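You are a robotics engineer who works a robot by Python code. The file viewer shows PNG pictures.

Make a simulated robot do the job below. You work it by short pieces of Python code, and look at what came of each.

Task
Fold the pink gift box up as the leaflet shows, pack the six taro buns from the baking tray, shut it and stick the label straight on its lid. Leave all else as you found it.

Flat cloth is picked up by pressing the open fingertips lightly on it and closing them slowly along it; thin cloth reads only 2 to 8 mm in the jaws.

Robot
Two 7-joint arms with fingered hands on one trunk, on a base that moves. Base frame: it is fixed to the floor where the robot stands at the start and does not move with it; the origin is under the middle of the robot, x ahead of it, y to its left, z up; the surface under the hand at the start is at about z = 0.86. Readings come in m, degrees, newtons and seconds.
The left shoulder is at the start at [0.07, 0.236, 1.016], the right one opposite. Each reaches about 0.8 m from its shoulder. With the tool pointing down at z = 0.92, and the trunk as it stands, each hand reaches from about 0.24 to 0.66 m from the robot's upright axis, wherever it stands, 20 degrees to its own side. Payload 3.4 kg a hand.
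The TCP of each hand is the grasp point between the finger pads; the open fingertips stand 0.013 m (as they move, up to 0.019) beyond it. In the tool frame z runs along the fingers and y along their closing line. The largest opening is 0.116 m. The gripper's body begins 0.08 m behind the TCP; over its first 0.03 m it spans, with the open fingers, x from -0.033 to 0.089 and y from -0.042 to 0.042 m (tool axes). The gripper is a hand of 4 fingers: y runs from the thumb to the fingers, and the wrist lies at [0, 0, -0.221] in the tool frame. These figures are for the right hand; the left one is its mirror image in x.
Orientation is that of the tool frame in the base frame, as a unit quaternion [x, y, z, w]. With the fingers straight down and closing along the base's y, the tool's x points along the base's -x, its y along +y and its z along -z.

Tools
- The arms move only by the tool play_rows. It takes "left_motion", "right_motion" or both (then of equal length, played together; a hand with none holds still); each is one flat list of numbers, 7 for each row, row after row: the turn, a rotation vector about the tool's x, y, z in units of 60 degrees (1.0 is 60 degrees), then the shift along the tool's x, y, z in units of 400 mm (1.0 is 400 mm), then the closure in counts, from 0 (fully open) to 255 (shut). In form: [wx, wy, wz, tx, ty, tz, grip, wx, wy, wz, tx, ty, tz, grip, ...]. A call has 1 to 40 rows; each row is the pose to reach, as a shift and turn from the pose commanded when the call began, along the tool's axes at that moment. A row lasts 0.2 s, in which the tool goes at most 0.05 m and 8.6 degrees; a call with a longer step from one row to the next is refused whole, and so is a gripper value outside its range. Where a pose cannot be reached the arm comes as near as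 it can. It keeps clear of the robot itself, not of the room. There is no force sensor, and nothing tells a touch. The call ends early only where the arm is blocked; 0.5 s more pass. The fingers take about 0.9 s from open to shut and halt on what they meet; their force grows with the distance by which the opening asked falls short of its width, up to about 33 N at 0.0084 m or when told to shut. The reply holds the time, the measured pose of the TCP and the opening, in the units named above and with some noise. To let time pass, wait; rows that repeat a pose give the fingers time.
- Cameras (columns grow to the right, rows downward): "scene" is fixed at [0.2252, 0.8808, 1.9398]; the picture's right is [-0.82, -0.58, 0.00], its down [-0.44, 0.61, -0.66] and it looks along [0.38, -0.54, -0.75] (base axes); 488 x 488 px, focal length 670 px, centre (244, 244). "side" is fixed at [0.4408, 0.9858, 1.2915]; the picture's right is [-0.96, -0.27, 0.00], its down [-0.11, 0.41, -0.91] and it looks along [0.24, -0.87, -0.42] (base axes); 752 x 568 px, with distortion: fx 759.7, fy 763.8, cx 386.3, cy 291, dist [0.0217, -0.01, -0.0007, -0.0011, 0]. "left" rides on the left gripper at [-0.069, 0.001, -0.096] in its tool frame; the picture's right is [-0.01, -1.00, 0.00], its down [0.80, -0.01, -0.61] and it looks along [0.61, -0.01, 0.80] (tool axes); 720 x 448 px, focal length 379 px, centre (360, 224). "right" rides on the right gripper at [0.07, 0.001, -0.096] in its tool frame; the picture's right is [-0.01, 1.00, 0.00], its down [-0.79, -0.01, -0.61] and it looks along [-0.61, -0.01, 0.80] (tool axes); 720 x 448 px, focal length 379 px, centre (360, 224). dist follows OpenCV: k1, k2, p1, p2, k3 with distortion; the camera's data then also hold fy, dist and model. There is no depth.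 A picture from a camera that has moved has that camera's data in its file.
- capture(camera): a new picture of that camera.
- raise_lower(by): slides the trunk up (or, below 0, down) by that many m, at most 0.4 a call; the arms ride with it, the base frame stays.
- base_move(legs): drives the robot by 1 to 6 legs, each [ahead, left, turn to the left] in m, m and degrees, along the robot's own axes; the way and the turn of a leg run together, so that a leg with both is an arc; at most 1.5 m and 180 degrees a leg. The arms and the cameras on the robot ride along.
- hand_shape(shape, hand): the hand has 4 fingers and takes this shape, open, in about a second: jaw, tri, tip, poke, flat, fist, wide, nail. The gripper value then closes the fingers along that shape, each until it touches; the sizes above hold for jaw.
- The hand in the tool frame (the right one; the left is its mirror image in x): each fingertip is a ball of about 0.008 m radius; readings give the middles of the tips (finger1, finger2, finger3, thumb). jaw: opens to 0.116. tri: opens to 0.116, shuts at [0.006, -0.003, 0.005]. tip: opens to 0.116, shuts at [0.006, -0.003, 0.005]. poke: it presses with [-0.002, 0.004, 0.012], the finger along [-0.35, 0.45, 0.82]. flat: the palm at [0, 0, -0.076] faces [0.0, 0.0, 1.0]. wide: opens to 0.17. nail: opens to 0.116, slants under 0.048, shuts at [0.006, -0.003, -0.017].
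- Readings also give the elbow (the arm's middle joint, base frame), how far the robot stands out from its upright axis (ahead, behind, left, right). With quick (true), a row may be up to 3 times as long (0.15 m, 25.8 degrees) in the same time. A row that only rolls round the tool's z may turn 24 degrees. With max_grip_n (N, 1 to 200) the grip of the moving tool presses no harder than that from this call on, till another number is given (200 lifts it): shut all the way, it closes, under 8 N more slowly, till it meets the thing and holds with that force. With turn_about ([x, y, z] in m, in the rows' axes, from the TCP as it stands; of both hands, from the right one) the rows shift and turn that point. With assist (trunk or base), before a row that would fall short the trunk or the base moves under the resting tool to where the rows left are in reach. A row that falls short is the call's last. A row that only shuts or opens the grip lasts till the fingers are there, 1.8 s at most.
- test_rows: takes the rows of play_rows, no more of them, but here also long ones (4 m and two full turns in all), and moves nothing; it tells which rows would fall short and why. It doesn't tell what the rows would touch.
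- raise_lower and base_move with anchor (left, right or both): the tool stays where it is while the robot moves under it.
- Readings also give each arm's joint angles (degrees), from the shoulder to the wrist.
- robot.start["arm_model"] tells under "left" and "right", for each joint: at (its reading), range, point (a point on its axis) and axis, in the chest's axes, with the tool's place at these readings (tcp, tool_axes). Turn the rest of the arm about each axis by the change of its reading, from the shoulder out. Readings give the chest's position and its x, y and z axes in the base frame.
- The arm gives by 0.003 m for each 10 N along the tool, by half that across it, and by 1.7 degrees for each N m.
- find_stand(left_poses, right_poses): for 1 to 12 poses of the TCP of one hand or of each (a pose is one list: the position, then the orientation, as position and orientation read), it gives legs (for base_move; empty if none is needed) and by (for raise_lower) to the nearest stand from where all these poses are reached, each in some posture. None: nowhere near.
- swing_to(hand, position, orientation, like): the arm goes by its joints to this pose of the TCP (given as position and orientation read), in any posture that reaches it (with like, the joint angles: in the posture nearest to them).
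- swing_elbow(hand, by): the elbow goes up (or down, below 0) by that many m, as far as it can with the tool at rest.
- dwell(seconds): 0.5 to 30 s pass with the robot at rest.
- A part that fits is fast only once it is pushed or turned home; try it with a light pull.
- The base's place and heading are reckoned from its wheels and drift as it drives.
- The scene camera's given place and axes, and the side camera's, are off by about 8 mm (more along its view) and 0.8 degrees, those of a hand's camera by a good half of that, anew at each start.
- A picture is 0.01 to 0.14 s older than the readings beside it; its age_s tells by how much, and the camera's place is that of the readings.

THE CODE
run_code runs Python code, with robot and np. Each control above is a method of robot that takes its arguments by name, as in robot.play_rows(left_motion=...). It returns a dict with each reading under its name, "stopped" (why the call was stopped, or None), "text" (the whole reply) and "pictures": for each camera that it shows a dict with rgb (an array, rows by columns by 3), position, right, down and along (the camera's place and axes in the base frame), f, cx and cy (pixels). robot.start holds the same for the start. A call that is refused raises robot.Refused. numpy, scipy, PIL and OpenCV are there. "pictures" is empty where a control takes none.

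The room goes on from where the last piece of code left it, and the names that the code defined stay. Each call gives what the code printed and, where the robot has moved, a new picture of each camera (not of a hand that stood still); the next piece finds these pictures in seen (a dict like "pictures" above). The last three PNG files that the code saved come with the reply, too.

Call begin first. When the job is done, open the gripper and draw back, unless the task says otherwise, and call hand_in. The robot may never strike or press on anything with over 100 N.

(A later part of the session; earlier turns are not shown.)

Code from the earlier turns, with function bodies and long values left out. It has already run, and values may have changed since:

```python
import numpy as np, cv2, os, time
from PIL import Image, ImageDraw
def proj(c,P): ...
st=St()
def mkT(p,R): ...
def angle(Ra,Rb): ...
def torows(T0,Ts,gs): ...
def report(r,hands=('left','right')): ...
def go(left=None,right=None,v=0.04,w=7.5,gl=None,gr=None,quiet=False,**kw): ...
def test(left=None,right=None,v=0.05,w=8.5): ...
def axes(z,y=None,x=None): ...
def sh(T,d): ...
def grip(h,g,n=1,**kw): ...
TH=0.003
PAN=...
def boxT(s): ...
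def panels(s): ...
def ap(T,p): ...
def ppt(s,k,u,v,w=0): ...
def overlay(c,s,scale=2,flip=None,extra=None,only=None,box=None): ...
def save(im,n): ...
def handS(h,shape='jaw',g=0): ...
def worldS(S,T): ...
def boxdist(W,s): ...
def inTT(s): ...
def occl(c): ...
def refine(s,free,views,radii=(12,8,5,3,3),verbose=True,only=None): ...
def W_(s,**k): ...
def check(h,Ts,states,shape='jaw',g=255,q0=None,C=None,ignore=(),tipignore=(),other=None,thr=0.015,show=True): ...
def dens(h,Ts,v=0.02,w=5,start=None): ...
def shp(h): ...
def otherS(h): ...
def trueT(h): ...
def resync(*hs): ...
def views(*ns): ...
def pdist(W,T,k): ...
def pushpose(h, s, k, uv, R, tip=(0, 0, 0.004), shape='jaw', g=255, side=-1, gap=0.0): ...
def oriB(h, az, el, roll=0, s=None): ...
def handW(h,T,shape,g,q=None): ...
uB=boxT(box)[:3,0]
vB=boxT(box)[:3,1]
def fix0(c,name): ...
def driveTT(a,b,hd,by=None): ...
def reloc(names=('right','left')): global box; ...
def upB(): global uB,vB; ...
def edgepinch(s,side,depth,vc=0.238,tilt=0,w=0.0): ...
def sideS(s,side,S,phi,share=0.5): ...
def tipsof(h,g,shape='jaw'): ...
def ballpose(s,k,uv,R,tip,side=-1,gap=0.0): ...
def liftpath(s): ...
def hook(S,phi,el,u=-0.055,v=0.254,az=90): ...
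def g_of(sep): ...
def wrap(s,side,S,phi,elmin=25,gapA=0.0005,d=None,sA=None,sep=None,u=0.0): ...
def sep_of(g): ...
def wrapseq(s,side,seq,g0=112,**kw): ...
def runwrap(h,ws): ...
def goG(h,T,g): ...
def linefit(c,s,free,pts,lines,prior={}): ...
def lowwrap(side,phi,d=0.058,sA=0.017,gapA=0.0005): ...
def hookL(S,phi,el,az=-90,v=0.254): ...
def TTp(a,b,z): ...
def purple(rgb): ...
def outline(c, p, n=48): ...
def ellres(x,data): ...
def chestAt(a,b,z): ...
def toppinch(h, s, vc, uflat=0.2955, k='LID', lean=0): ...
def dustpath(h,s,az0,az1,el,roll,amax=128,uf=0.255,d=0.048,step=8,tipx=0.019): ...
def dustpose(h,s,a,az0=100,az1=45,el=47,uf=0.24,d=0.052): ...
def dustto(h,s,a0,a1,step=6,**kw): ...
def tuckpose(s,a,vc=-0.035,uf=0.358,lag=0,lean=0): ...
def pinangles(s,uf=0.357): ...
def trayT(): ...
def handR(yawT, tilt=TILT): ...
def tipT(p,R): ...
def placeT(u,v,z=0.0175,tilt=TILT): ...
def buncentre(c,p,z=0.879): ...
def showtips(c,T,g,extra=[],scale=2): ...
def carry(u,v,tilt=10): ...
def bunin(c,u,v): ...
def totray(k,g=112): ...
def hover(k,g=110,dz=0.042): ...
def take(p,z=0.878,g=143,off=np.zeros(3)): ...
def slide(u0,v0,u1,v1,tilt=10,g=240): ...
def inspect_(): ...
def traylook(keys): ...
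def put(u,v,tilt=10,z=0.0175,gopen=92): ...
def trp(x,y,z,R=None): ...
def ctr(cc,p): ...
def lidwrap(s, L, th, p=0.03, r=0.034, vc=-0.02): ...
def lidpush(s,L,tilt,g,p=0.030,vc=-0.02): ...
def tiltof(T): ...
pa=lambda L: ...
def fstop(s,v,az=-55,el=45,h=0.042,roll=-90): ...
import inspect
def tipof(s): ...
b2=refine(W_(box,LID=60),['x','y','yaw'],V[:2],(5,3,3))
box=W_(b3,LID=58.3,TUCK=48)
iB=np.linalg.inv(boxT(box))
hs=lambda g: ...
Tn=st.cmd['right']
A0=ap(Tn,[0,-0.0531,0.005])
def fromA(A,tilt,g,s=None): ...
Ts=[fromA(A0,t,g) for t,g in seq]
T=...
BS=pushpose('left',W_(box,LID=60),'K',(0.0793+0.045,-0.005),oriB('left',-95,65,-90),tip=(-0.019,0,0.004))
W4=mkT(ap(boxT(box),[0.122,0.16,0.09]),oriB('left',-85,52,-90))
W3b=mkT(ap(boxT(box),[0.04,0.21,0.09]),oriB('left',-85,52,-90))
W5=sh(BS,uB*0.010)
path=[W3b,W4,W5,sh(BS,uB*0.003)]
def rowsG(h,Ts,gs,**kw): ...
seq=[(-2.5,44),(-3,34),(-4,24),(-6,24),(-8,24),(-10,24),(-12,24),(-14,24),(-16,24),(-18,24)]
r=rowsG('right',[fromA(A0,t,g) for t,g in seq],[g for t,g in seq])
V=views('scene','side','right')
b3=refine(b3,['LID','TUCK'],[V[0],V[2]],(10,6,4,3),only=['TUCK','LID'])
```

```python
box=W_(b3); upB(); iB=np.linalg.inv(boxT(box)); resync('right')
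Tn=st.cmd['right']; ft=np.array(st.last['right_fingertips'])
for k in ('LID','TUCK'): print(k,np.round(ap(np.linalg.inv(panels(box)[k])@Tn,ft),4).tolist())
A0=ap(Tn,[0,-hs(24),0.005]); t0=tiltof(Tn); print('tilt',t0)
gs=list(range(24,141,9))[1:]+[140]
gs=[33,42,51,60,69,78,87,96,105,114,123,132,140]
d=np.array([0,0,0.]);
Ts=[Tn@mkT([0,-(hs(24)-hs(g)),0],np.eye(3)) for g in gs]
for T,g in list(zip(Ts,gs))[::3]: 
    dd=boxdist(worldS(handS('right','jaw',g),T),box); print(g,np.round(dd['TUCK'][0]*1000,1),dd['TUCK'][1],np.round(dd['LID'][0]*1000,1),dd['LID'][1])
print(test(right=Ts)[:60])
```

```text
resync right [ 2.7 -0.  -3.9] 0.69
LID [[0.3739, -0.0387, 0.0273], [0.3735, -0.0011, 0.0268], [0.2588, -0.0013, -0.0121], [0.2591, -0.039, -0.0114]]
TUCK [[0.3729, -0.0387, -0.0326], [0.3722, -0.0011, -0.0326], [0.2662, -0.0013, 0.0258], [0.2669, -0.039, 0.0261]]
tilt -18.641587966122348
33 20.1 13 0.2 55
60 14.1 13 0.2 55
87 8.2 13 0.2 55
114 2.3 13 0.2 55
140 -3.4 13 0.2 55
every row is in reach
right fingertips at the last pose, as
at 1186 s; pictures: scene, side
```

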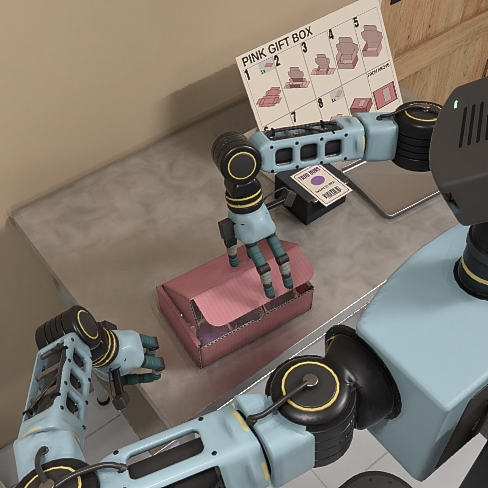

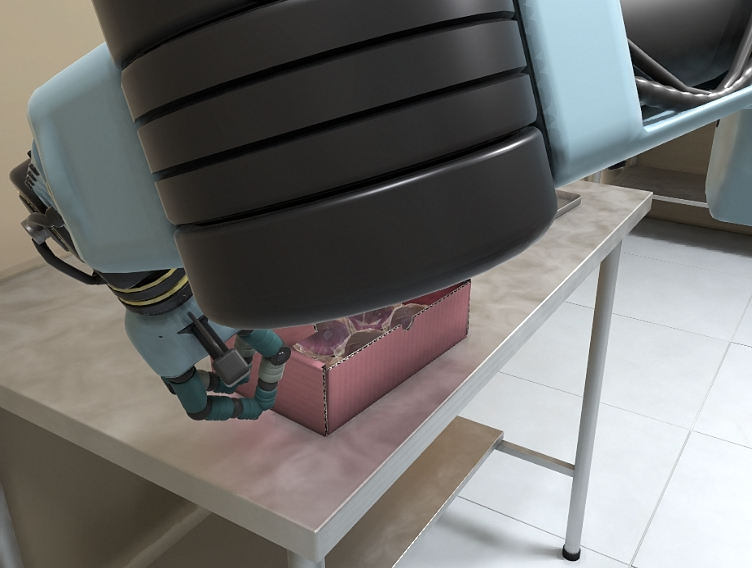

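```python
gs=[33,42,51,60,69,78,87,95,103,111]
Ts=[Tn@mkT([0,-(hs(24)-hs(g)),0],np.eye(3)) for g in gs]
r=rowsG('right',Ts+[Ts[-1]]*2,[24,24]+gs)
V=views('scene','side','right')
b3=refine(box,['x','y','yaw'],V[:2],(6,4,3))
b3=refine(b3,['LID','TUCK'],[V[0],V[2]],(8,6,4,3),only=['TUCK','LID'])
print(inTT(b3))
save(overlay(V[0],b3,4,box=(140,170,340,370)),'a.png'); save(overlay(V[2],b3,1.5),'b.png')
resync('right'); Tn=st.cmd['right']; ft=np.array(st.last['right_fingertips'])
for k in ('LID','TUCK'): print(k,np.round(ap(np.linalg.inv(panels(b3)[k])@Tn,ft),4).tolist())
```

```text
right p [0.6397 0.2875 1.0218] err mm [-2.  -1.1 -1.5] deg 0.4 gap 0.0661 q [80.9, 5.0, -84.4, 71.1, 97.7, -97.7, -107.8]
[[0.0185, 0.0414, 0.0041], [-0.0192, 0.0426, 0.0049], [-0.0193, -0.0412, 0.0041], [0.0195, -0.041, 0.0056]]
refine x=0.6713(0.2) y=0.2989(0.3) yaw=-21.1(0.1) | n 349 med 0.78
refine LID=53.8(0.3) TUCK=57.7(0.5) | n 48 med 0.98
[ 0.1214 -0.2313]
resync right [-2.3  0.1  0.4] 0.29
LID [[0.3312, -0.0387, 0.0144], [0.3315, -0.001, 0.0151], [0.2531, -0.0024, -0.0146], [0.2534, -0.0412, -0.0127]]
TUCK [[0.3327, -0.0387, -0.0147], [0.3334, -0.001, -0.0146], [0.2664, -0.0024, 0.0358], [0.2682, -0.0412, 0.0366]]
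at 1190 s; pictures: scene, right, side, a.png, b.png
```

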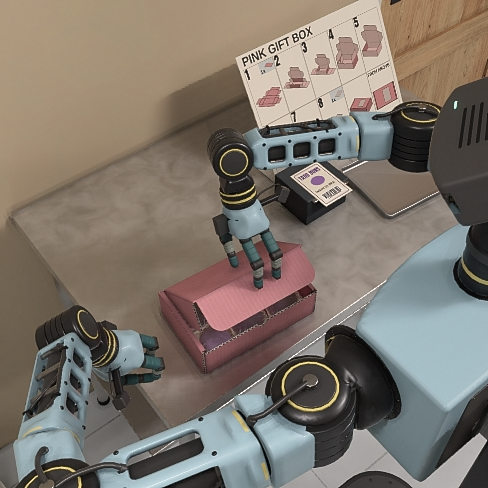

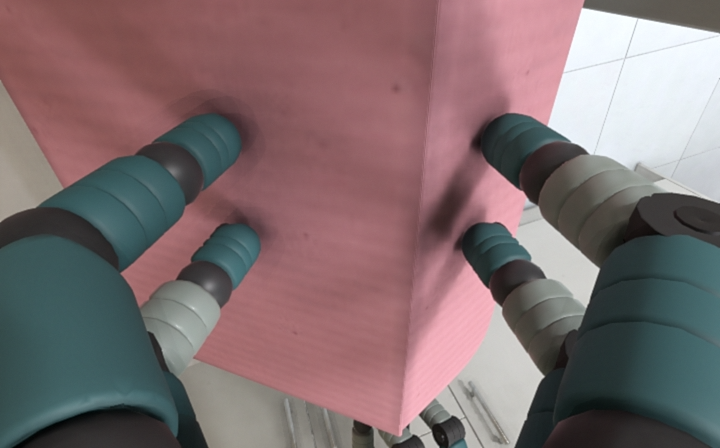

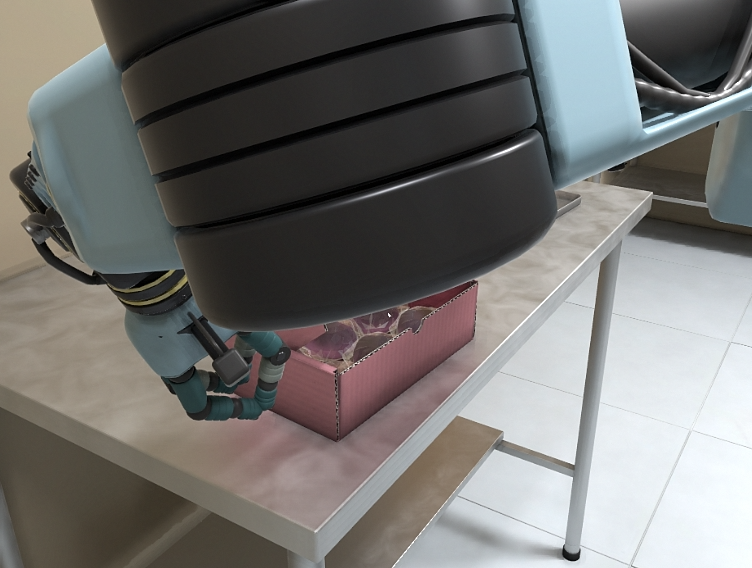

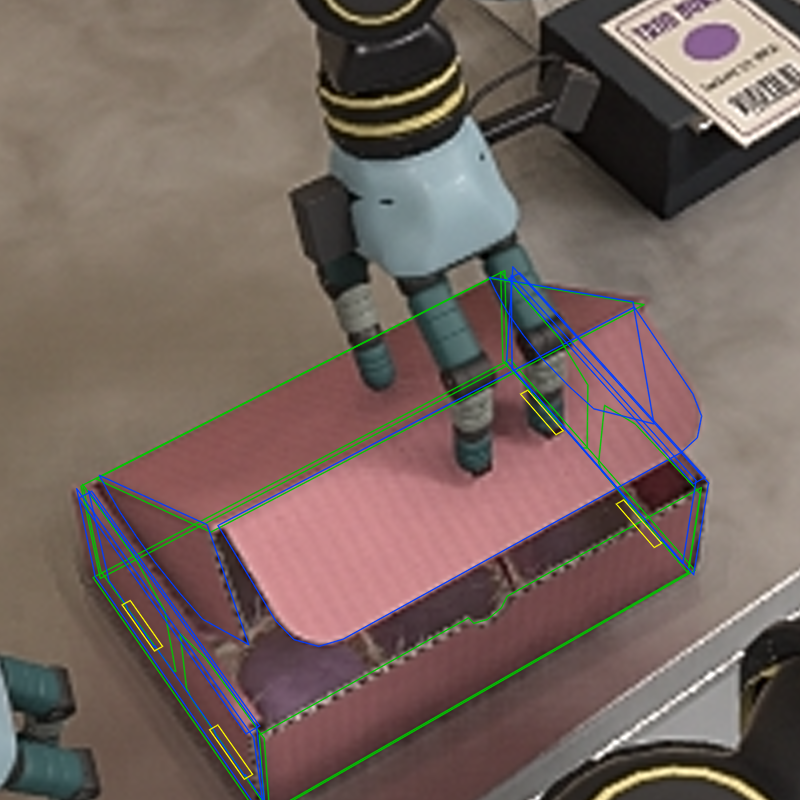

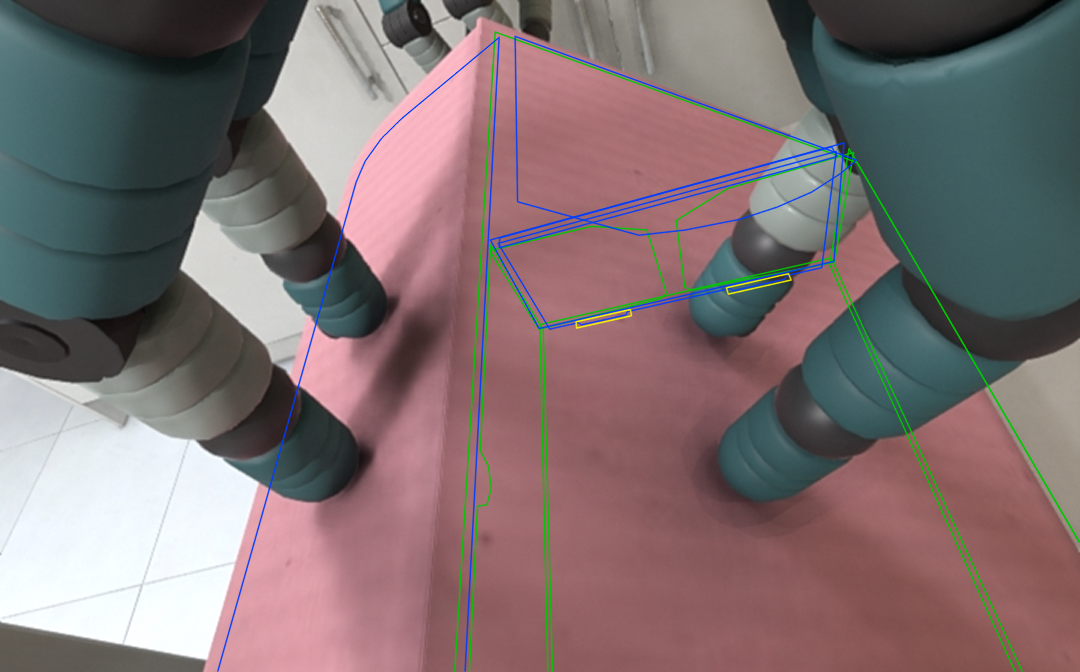

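```python
box=W_(b3,LID=53,TUCK=55); upB(); iB=np.linalg.inv(boxT(box))
BS=pushpose('left',W_(box,LID=60),'K',(0.0793+0.045,-0.005),oriB('left',-95,65,-90),tip=(-0.019,0,0.004))
W4=mkT(ap(boxT(box),[0.13,0.16,0.09]),oriB('left',-85,52,-90))
W3b=mkT(ap(boxT(box),[0.05,0.22,0.09]),oriB('left',-85,52,-90))
W5=sh(BS,uB*0.014)
path=[W3b,W4,W5,sh(BS,uB*0.006)]
Q,E,b=check('left',dens('left',path),box,'jaw',255,other=otherS('left'),thr=0.04)
t=test(left=path); print(t[:200])
```

```text
IKerr 0.0000 margin 35 q0 [ 76.  78. -96. 104. 112. -61. -95.] q1 [ 63.  14. -68.  49.  85. -75. -72.] elbowmin 44
  near: K 6.0@20 f1.9, LID 6.6@20 f1.9, KL 17.9@14 f4.8, DL 19.3@15 f4.6, SL 19.9@14 f4.7, PL 24.0@14 f4.7, IL 24.2@15 f4.6, other 28.1@20 , table 35.5@19 f3.13, base 38.0@20 f4.13
every row is in reach
left fingertips at the last pose, as now bent (base frame): [[0.761, 0.251, 0.91], [0.796, 0.237, 0.908], [0.8, 0.245, 0.905], [0.765, 0.26, 0.906]]
at 1190 s; pictures: scene, side
```

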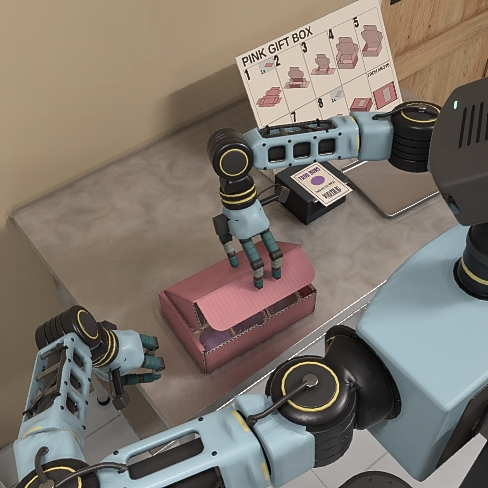

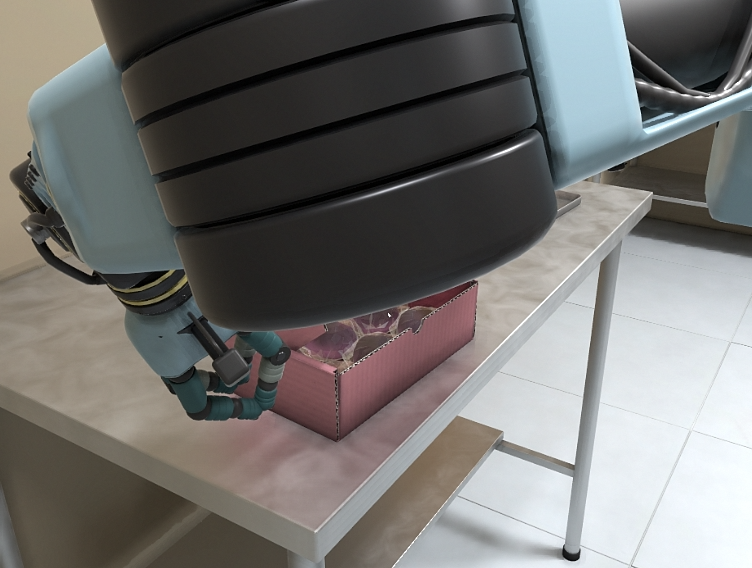

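```python
Wb=worldS(handS('left','jaw',255),BS); d=pdist(Wb,panels(box)['K'],'K')
for i in np.argsort(d)[:6]: print(i,round(d[i]*1000,1),np.round(ap(iB,Wb[i,:3]),4))
i=np.argmin(d); dv=-0.018-ap(iB,Wb[i,:3])[1]; print('dv',dv)
BS2=sh(BS,vB*np.clip(dv,-0.02,0.02))
path=[W3b,W4,sh(BS2,uB*0.014),sh(BS2,uB*0.006)]
Q,E,b=check('left',dens('left',path),box,'jaw',255,other=otherS('left'),thr=0.04)
t=test(left=path); print(t[:60])
if t.startswith('every') and b['other'][0]>0.015:
    r=go(left=path[:3],v=0.025,w=6); resync('left')
    r=go(left=path[3:],v=0.004); resync('left')
```

```text
9 0.0 [ 0.0937 -0.0165  0.0709]
10 0.7 [ 0.0938 -0.0149  0.0644]
11 1.5 [ 0.094  -0.0132  0.058 ]
8 2.1 [ 0.0936 -0.0181  0.0773]
12 2.3 [ 0.0941 -0.0116  0.0515]
13 3.1 [ 0.0943 -0.01    0.0451]
dv -0.0015079337859735635
 IKerr 0.0000 margin 34 q0 [ 76.  78. -96. 104. 112. -61. -95.] q1 [ 63.  14. -68.  49.  84. -75. -72.] elbowmin 44
  near: K 6.0@20 f1.9, LID 6.6@20 f1.9, KL 17.9@14 f4.8, DL 19.2@15 f4.6, SL 19.9@14 f4.7, PL 24.0@14 f4.7, IL 24.2@15 f4.6, other 26.8@20 , table 35.5@19 f3.13, base 38.0@20 f4.13
every row is in reach
left fingertips at the last pose, as n
left p [0.7883 0.2462 0.9114] err mm [ 0.1 -0.6  3.2] deg 0.0 gap 0.0001 q [81.3, 13.1, -108.9, 46.7, 124.3, -60.6, -76.7]
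resync left [0.7 0.7 2.1] 0.18
left p [0.7813 0.2488 0.9077] err mm [ 0.6 -0.9 -0.5] deg 0.1 gap 0.0001 q [81.7, 15.0, -109.4, 51.0, 123.3, -58.9, -74.7]
resync left [ 0.3 -0.2 -0.4] 0.20
at 1196 s; pictures: scene, left, side
```

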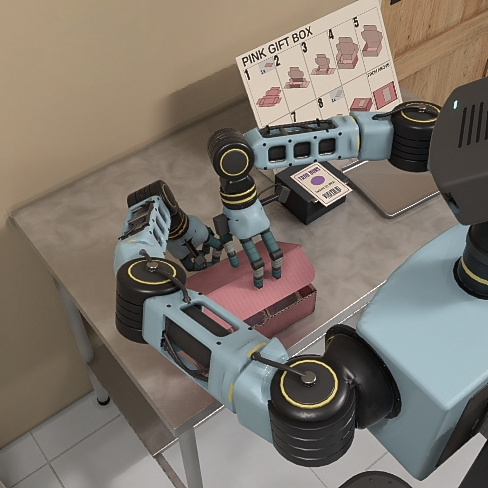

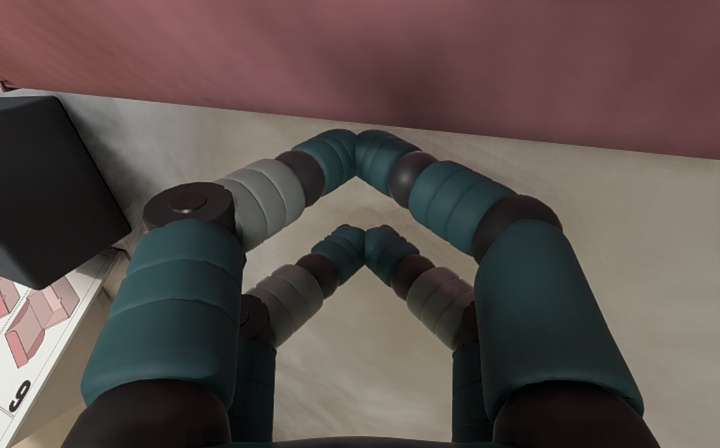

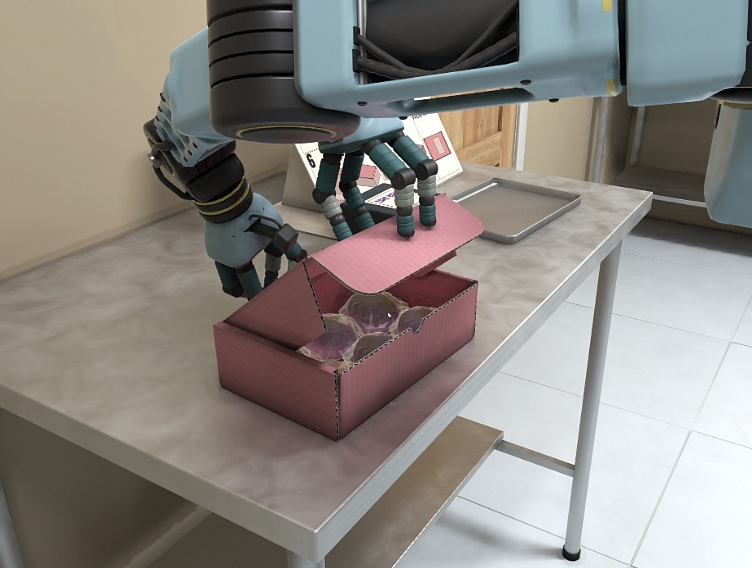

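```python
r=go(left=sh(BS2,uB*0.001),v=0.002)
V=views('scene','side','right','left')
b3=refine(box,['x','y','yaw','LID','TUCK'],V,(5,4,3,3))
b4=refine(b3,['x','y','LID','TUCK'],V[1:2],(5,4,3,3))
save(overlay(V[1],b3,3,box=(190,160,520,460)),'a.png')
resync('right'); Tn=st.cmd['right']; ft=np.array(st.last['right_fingertips'])
for k in ('LID','TUCK'): print(k,np.round(ap(np.linalg.inv(panels(b3)[k])@Tn,ft),4).tolist())
print(pdist(worldS(handS('left','jaw',255),trueT('left')),panels(b3)['K'],'K').min())
```

```text
left p [0.7758 0.2501 0.907 ] err mm [-0.2 -1.4 -1.2] deg 0.5 gap 0.0001 q [81.9, 16.2, -109.5, 53.3, 122.8, -58.4, -74.3]
refine x=0.6706(0.1) y=0.2996(0.3) yaw=-21.1(0.1) LID=53.2(0.1) TUCK=58.9(0.2) | n 418 med 0.78
refine x=0.6714(0.2) y=0.2987(0.3) LID=53.4(0.2) TUCK=63.2(1.5) | n 290 med 1.02
resync right [-0.3 -0.4  0.1] 0.05
LID [[0.3296, -0.0399, 0.0154], [0.3293, -0.0027, 0.016], [0.2527, -0.0034, -0.0141], [0.253, -0.0421, -0.0121]]
TUCK [[0.3325, -0.0399, -0.0134], [0.3328, -0.0027, -0.0128], [0.2674, -0.0034, 0.0372], [0.2692, -0.0421, 0.038]]
0.0013807766785593981
at 1197 s; pictures: scene, left, side, a.png
```

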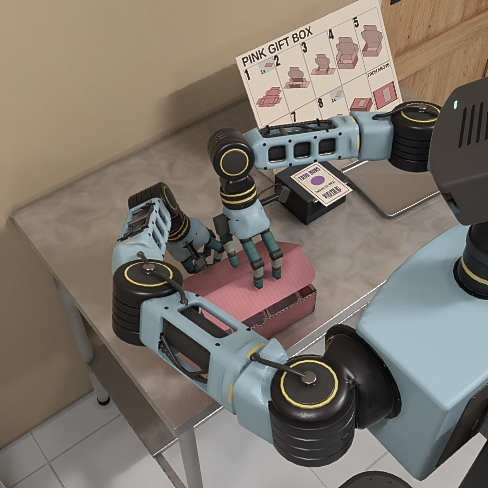

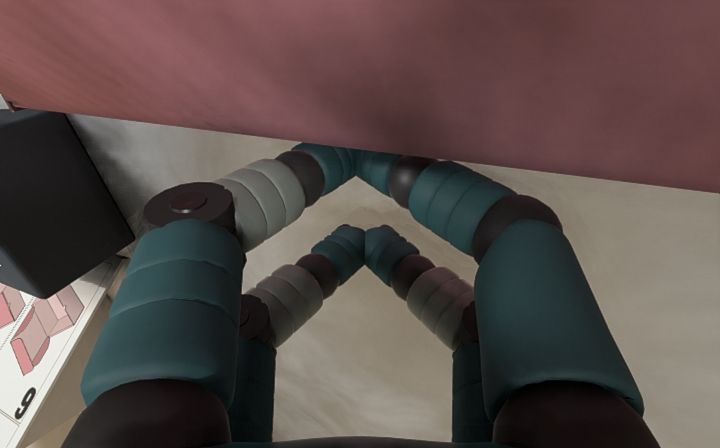

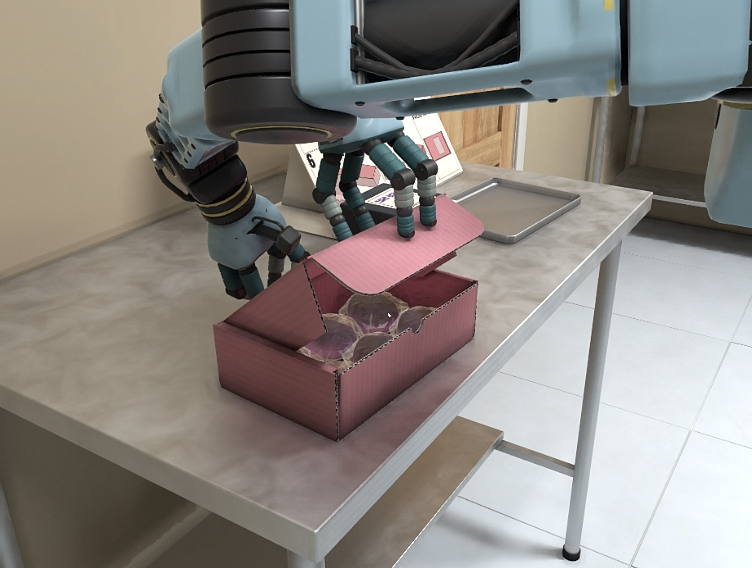

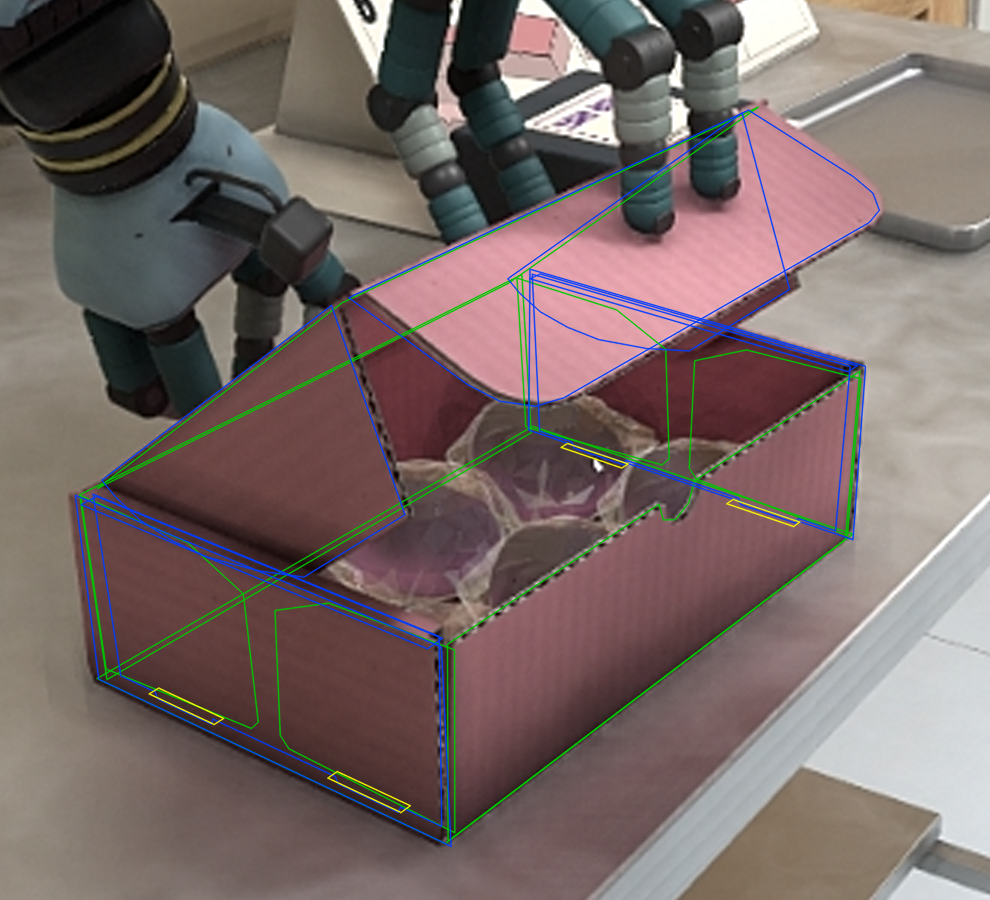

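```python
from scipy.optimize import brentq
box=b3; upB(); iB=np.linalg.inv(boxT(box))
def wrapF(s,L,th,r,d=0.083,wl=-0.013,wt=-0.013,vc=-0.022):
    S=W_(s,LID=L,TUCK=th); Bq=ppt(S,'TUCK',0.3055+r,vc,wt)
    p=brentq(lambda p:np.linalg.norm(ppt(S,'LID',0.3055-p,vc,wl)-Bq)-d,0.0,0.12); A=ppt(S,'LID',0.3055-p,vc,wl)
    y=A-Bq; y/=np.linalg.norm(y); x=-boxT(s)[:3,1]; z=np.cross(x,y)
    if z[2]>0: z=-z
    return tipT((A+Bq)/2,axes(z,x=x)),p
T,p=wrapF(box,53.2,58.9,0.0272); print(p,np.round((T[:3,3]-Tn[:3,3])*1000,1),angle(T[:3,:3],Tn[:3,:3]),tiltof(T),tiltof(Tn))
seq=[(54.5,64,0.028),(56,70,0.029),(57,75,0.030),(58,80,0.031),(59,90,0.032),(60,97,0.033),(61,101,0.033),(65,101,0.033),(70,100,0.033),(75,99,0.033)]
TT_=[wrapF(box,*a) for a in seq]
for a,(T,p) in zip(seq,TT_): print(a,'p %.4f tilt %.1f'%(p,tiltof(T)),np.round(ap(iB,T[:3,3]),4),tipof(W_(box,LID=a[0],TUCK=a[1]))[0])
Ts=[T for T,p in TT_]
Q,E,b=check('right',Ts,[W_(box,LID=a[0],TUCK=a[1]) for a in seq],'jaw',111,other=otherS('right'),thr=0.03,tipignore=('LID','TUCK'))
print(test(right=Ts)[:50])
```

```text
0.053927757810956684 [ 0.7 -0.3 -0.3] 1.230871119249404 -19.361137907766054 -18.90424002553369
(54.5, 64, 0.028) p 0.0541 tilt -16.0 [-0.0271 -0.022   0.1577] [-0.0999  0.1381]
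(56, 70, 0.029) p 0.0546 tilt -12.1 [-0.0296 -0.022   0.1529] [-0.0982  0.1271]
(57, 75, 0.03) p 0.0552 tilt -9.0 [-0.031  -0.022   0.1491] [-0.0958  0.1191]
(58, 80, 0.031) p 0.0560 tilt -6.1 [-0.032  -0.022   0.1453] [-0.0927  0.1115]
(59, 90, 0.032) p 0.0592 tilt -2.3 [-0.031  -0.022   0.1395] [-0.0844  0.1008]
(60, 97, 0.033) p 0.0619 tilt 0.5 [-0.0301 -0.022   0.1347] [-0.0778  0.0937]
(61, 101, 0.033) p 0.0640 tilt 1.8 [-0.0294 -0.022   0.1314] [-0.0738  0.089 ]
(65, 101, 0.033) p 0.0640 tilt 5.8 [-0.0334 -0.022   0.1234] [-0.0748  0.078 ]
(70, 100, 0.033) p 0.0635 tilt 10.8 [-0.0381 -0.022   0.1133] [-0.076   0.0645]
(75, 99, 0.033) p 0.0630 tilt 15.7 [-0.042  -0.022   0.1028] [-0.0761  0.0508]
 IKerr 0.0000 margin 21 q0 [  84.    5.  -89.   73.   99.  -94. -108.] q1 [  86.    9. -103.  102.   68.  -81.  -78.] elbowmin 73
  near: TUCK_tip 1.3@6 f2.13, LID_tip 1.6@7 f4.13, F 8.0@9 f1.13, TUCK 8.9@6 f1.11, LID 13.6@7 f3.11, other 24.8@0 
every row is in reach
right fingertips at the last
at 1197 s; pictures: scene, side
```

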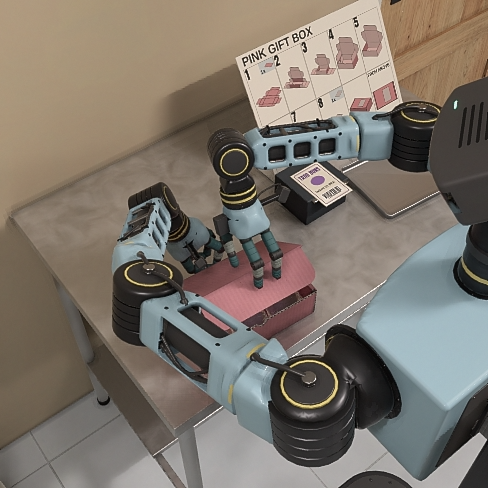

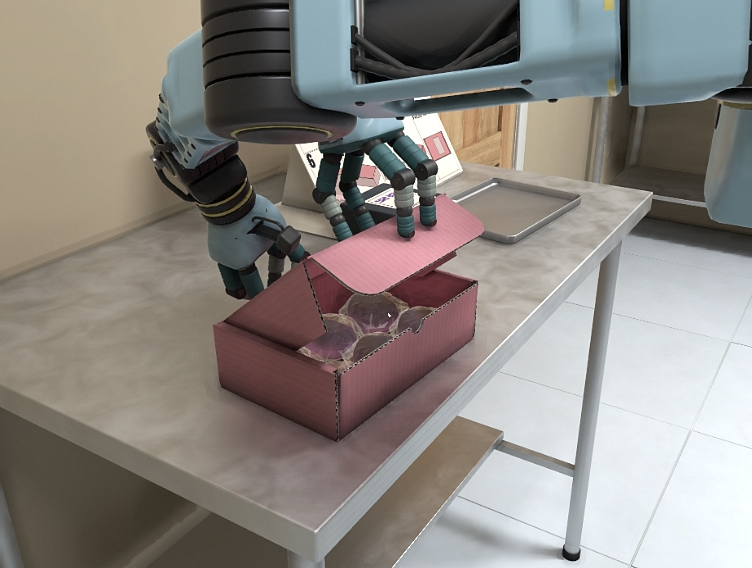

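```python
def meas(L,th,names=('scene','side','right','left')):
    V=views(*names)
    s=refine(W_(box,LID=L,TUCK=th),['x','y','yaw','LID','TUCK'],V,(6,4,3,3))
    save(overlay(V[1],s,3,box=(190,160,520,460)),'a.png')
    resync('right'); Tn=st.cmd['right']; ft=np.array(st.last['right_fingertips']); print(ft[:,1:].tolist())
    for k in ('LID','TUCK'): print(k,np.round(ap(np.linalg.inv(panels(s)[k])@Tn,ft[[2,3] if k=='LID' else [0,1]]),4).tolist())
    print('stop gap %.4f'%pdist(worldS(handS('left','jaw',255),trueT('left')),panels(s)['K'],'K').min(),'tip',tipof(s),inTT(s))
    return s,V
r=go(right=Ts[:4],v=0.003,w=2)
s,V=meas(58,80)
```

```text
right p [0.6332 0.2884 1.0074] err mm [ 0.4 -2.2  0.3] deg 0.2 gap 0.0662 q [81.6, 8.9, -87.8, 86.1, 87.6, -91.3, -98.8]
refine x=0.6761(0.2) y=0.2978(0.3) yaw=-21.3(0.1) LID=60.1(0.1) TUCK=64.5(0.3) | n 327 med 0.91
resync right [ 0.6 -0.8 -0.4] 0.30
[[0.0406, 0.0053], [0.0411, 0.0051], [-0.0412, 0.0041], [-0.041, 0.0056]]
LID [[0.2535, -0.0036, -0.0142], [0.2531, -0.0424, -0.0128]]
TUCK [[0.337, -0.0411, -0.0093], [0.3373, -0.0045, -0.0097]]
stop gap -0.0044 tip (array([-0.1054,  0.1196]), array([-0.1038,  0.117 ])) [ 0.1263 -0.2311]
at 1200 s; pictures: scene, right, side, a.png
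```

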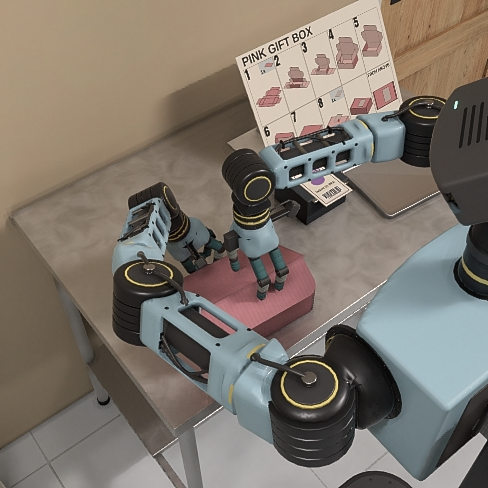

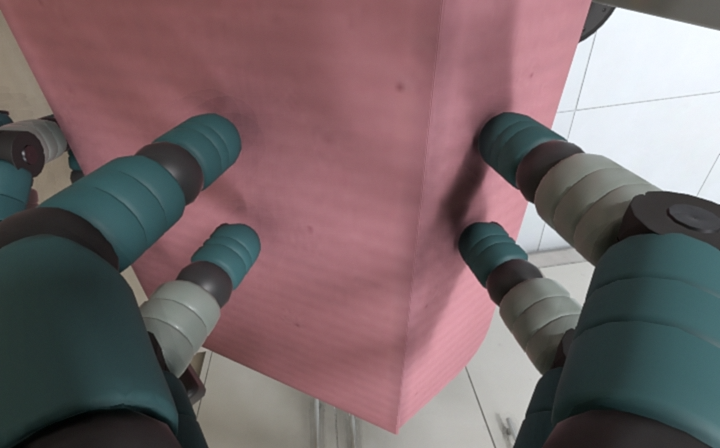

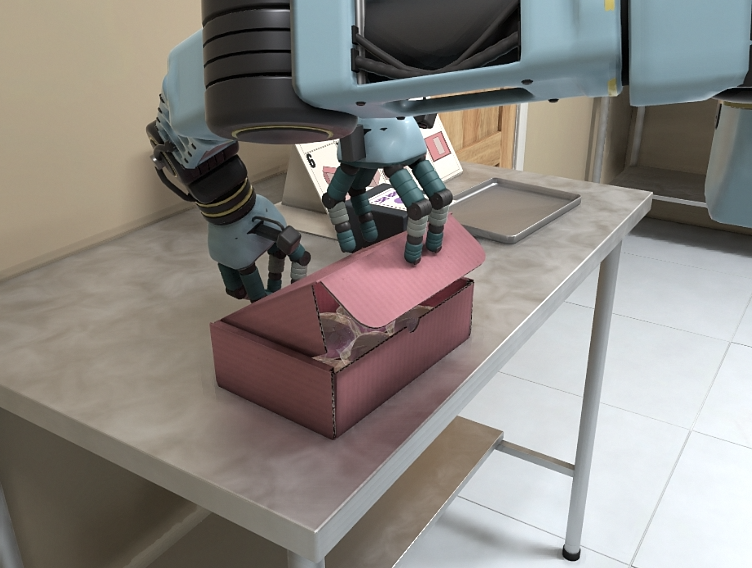

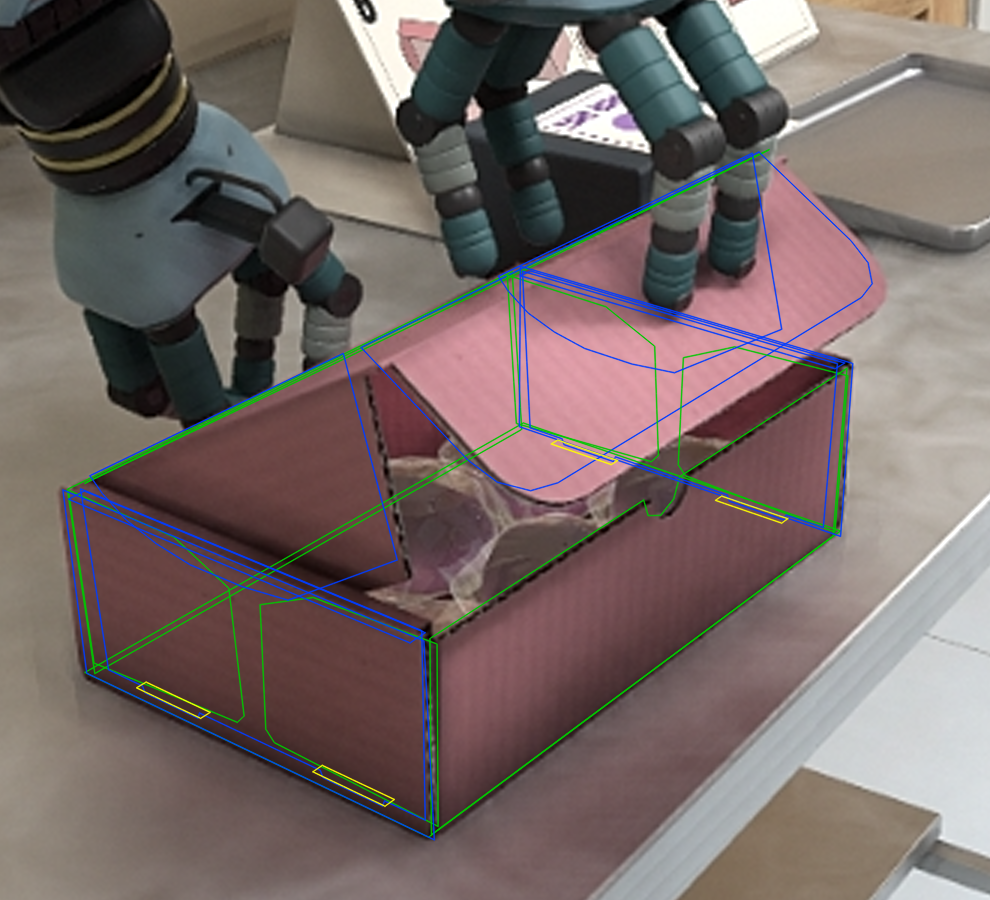

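```python
from scipy.ndimage import map_coordinates, gaussian_filter
def edgefit(s,c,Lr,Tr,parts=None):
    f=c['rgb'].astype(np.float32); G=[(gaussian_filter(f[...,k],0.8,order=(0,1)),gaussian_filter(f[...,k],0.8,order=(1,0))) for k in range(3)]
    oc=occl(c)
    def line(k,a,b,w,n): return [(k,a[0]+(b[0]-a[0])*t,a[1]+(b[1]-a[1])*t,w,b[0]-a[0],b[1]-a[1]) for t in np.linspace(0.05,0.95,n)]
    L_=line('TUCK',(0.3733,0.085),(0.3733,-0.085),-TH,30)+line('TUCK',(0.308,0.1075),(0.353,0.1075),-TH,15)+line('TUCK',(0.308,-0.1075),(0.353,-0.1075),-TH,15)+line('TUCK',(0.371,0.0975),(0.3635,0.105),-TH,3)+line('TUCK',(0.371,-0.0975),(0.3635,-0.105),-TH,3)
    A=np.array([l[1:] for l in L_]); best=[]
    for L in Lr:
        for th in Tr:
            T=panels(W_(s,LID=L,TUCK=th))['TUCK']; P=ap(T,A[:,:3]); t=np.c_[A[:,3:5],np.zeros(len(A))]@T[:3,:3].T
            uv=proj(c,P); tt=proj(c,P+t*1e-2)-uv; n=np.c_[tt[:,1],-tt[:,0]]; n/=np.linalg.norm(n,axis=1)[:,None]
            X=[uv[:,1]-.5,uv[:,0]-.5]; g=sum(np.abs(map_coordinates(gx,X,order=1)*n[:,0]+map_coordinates(gy,X,order=1)*n[:,1]) for gx,gy in G)
            best.append((np.minimum(g,60).mean(),L,th))
    best.sort(reverse=True); print([(round(a,1),b,c_) for a,b,c_ in best[:4]]); return best[0][1:]
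s0=refine(W_(s,LID=64,TUCK=62),['x','y','yaw'],V[:2],(4,3,3),only=['F','SL','SR','base'])
L,th=edgefit(s0,V[1],np.arange(58,70,0.5),np.arange(54,80,1.))
s=W_(s0,LID=L,TUCK=th); save(overlay(V[1],s,3,box=(190,160,520,460)),'a.png'); save(overlay(V[3],s,1.5),'b.png'); save(overlay(V[2],s,1.5),'c.png')
Tn=st.cmd['right']; ft=np.array(st.last['right_fingertips'])
for k in ('LID','TUCK'): print(k,np.round(ap(np.linalg.inv(panels(s)[k])@Tn,ft[[2,3] if k=='LID' else [0,1]]),4).tolist())
print(st.last['left_fingertips'],st.last['left_position'],st.last['left_orientation'],np.round(st.cmd['left'][:3,3],4),tipof(s))
```

```text
refine x=0.6766(0.2) y=0.2967(0.3) yaw=-21.0(0.1) | n 186 med 0.57
[(np.float64(39.1), np.float64(64.5), np.float64(54.0)), (np.float64(37.9), np.float64(64.0), np.float64(55.0)), (np.float64(35.9), np.float64(64.0), np.float64(54.0)), (np.float64(35.5), np.float64(64.0), np.float64(56.0))]
LID [[0.253, -0.0028, -0.0217], [0.2528, -0.0416, -0.0202]]
TUCK [[0.3287, -0.0398, -0.013], [0.3288, -0.0032, -0.0133]]
[[-0.0194, 0.0074, 0.0058], [0.0191, 0.0042, 0.005], [0.0191, -0.0057, 0.0047], [-0.0187, -0.0027, 0.0041]] [0.7756, 0.2501, 0.9072] [0.95, -0.224, -0.05, 0.211] [0.776  0.2515 0.9082] (array([-0.1148,  0.1157]), array([-0.1135,  0.1129]))
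at 1200 s; pictures: a.png, b.png, c.png
```

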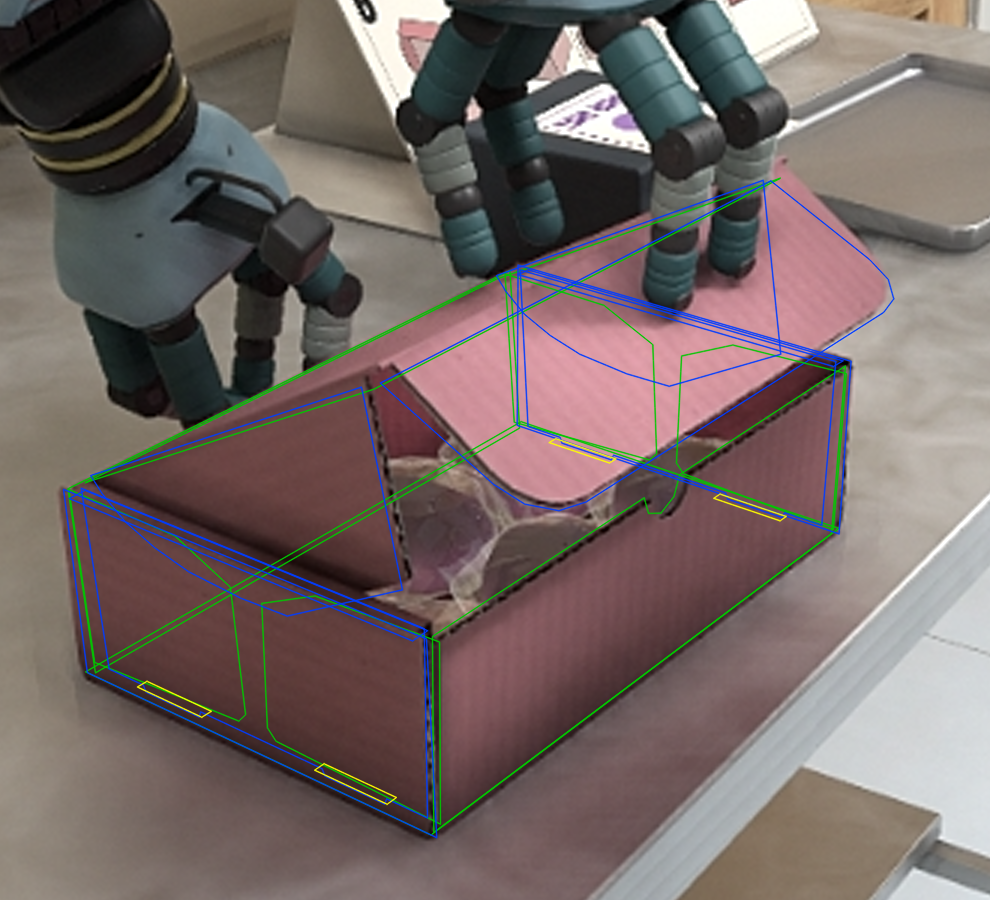

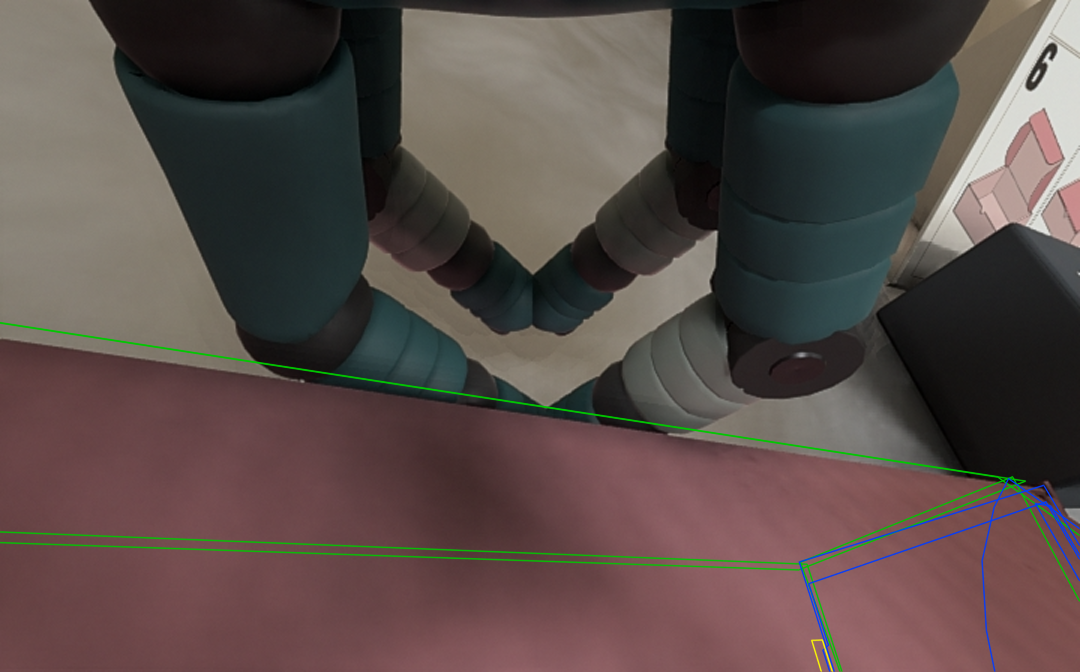

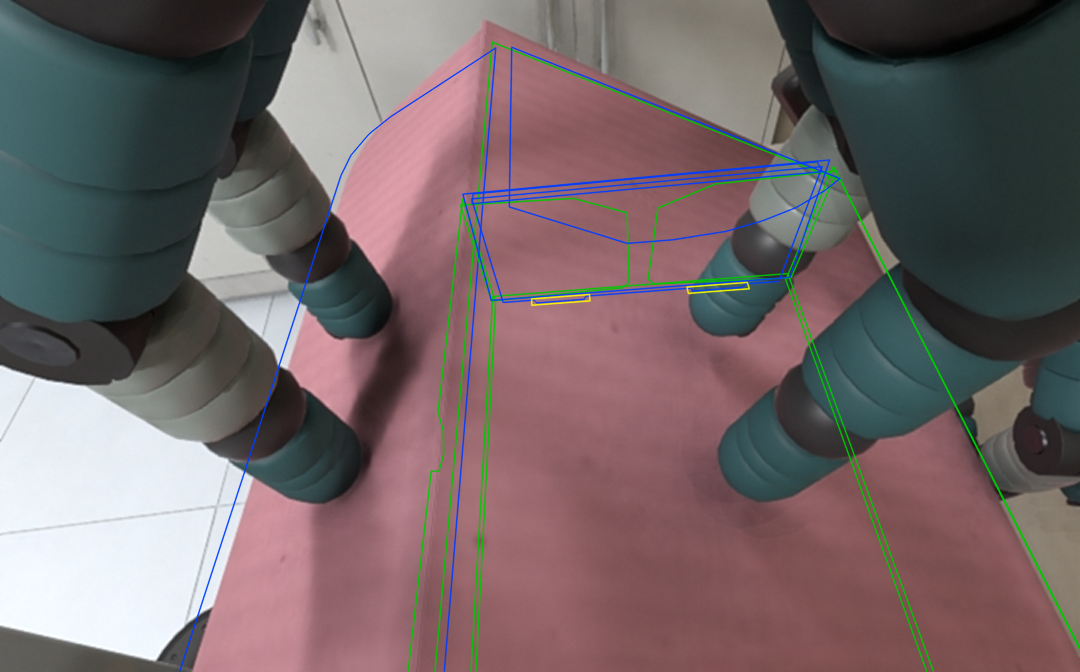

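```python
c=V[1]
Image.fromarray(c['rgb'][200:380,290:500]).resize((1260,1080),Image.BICUBIC).save('a.png')
c2=V[0]
Image.fromarray(c2['rgb'][230:350,220:330]).resize((880,960),Image.BICUBIC).save('b.png')
for k in ('K','LID','TUCK','DL','F'): print(k,PAN[k][:3])
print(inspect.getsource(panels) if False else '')
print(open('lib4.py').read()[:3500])
```

```text
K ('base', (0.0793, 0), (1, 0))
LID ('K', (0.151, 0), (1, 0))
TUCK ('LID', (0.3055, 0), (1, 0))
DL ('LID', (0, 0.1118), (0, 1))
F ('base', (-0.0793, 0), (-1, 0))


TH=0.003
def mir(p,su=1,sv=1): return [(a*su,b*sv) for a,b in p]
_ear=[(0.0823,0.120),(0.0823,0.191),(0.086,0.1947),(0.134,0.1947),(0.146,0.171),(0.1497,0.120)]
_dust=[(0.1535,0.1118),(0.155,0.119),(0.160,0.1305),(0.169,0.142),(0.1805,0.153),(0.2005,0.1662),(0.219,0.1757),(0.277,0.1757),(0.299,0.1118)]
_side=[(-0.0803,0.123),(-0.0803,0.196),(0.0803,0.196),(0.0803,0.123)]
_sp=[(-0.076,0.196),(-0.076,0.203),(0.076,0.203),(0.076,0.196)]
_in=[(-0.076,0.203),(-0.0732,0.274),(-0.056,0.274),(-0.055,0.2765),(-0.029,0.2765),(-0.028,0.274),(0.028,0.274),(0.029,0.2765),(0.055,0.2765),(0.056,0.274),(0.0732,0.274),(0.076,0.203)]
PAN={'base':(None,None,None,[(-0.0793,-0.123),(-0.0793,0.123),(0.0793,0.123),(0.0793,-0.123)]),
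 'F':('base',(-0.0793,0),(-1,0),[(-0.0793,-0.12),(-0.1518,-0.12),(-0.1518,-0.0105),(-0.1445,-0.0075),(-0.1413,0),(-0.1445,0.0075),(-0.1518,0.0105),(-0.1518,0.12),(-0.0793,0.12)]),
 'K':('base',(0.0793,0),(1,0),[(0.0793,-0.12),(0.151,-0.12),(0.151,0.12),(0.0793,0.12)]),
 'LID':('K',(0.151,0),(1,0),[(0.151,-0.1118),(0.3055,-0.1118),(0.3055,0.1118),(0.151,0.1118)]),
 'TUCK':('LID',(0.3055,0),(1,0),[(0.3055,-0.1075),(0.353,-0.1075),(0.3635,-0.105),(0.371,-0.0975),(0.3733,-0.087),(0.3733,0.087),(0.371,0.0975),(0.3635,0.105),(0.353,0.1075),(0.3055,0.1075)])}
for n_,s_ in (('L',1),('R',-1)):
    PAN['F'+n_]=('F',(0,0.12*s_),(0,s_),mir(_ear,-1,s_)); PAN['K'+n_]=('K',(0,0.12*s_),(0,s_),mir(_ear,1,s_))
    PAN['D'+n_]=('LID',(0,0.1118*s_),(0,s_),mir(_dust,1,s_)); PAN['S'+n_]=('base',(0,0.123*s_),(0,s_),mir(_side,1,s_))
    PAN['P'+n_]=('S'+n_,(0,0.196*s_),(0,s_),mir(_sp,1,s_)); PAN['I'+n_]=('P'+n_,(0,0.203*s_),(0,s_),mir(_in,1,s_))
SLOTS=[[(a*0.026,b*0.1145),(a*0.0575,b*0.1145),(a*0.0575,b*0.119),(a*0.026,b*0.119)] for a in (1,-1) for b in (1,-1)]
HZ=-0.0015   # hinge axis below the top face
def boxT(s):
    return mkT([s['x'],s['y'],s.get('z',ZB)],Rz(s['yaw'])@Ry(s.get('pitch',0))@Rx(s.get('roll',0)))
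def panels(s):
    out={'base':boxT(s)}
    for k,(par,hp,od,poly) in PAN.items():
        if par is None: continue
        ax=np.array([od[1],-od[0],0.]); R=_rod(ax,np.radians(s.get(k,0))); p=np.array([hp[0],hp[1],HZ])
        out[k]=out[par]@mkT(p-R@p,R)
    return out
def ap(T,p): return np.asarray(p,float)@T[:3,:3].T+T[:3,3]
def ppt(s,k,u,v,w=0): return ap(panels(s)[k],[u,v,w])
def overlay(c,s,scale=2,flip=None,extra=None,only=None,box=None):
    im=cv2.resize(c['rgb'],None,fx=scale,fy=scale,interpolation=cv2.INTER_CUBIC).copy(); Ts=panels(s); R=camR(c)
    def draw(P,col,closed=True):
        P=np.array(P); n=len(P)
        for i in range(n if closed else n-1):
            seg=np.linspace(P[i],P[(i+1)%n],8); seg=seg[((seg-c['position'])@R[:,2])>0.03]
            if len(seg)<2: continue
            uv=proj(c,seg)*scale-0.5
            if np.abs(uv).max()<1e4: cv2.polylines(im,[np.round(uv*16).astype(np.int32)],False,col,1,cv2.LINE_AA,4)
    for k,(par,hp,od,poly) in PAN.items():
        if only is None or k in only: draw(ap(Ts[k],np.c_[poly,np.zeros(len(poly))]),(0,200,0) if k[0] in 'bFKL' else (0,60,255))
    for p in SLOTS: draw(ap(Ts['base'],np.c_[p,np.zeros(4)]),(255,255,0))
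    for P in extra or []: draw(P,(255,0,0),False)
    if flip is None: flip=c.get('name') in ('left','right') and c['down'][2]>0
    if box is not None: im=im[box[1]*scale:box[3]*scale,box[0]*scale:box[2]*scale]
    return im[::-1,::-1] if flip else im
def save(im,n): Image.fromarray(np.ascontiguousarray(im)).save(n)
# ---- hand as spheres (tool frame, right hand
at 1200 s; pictures: a.png, b.png
```

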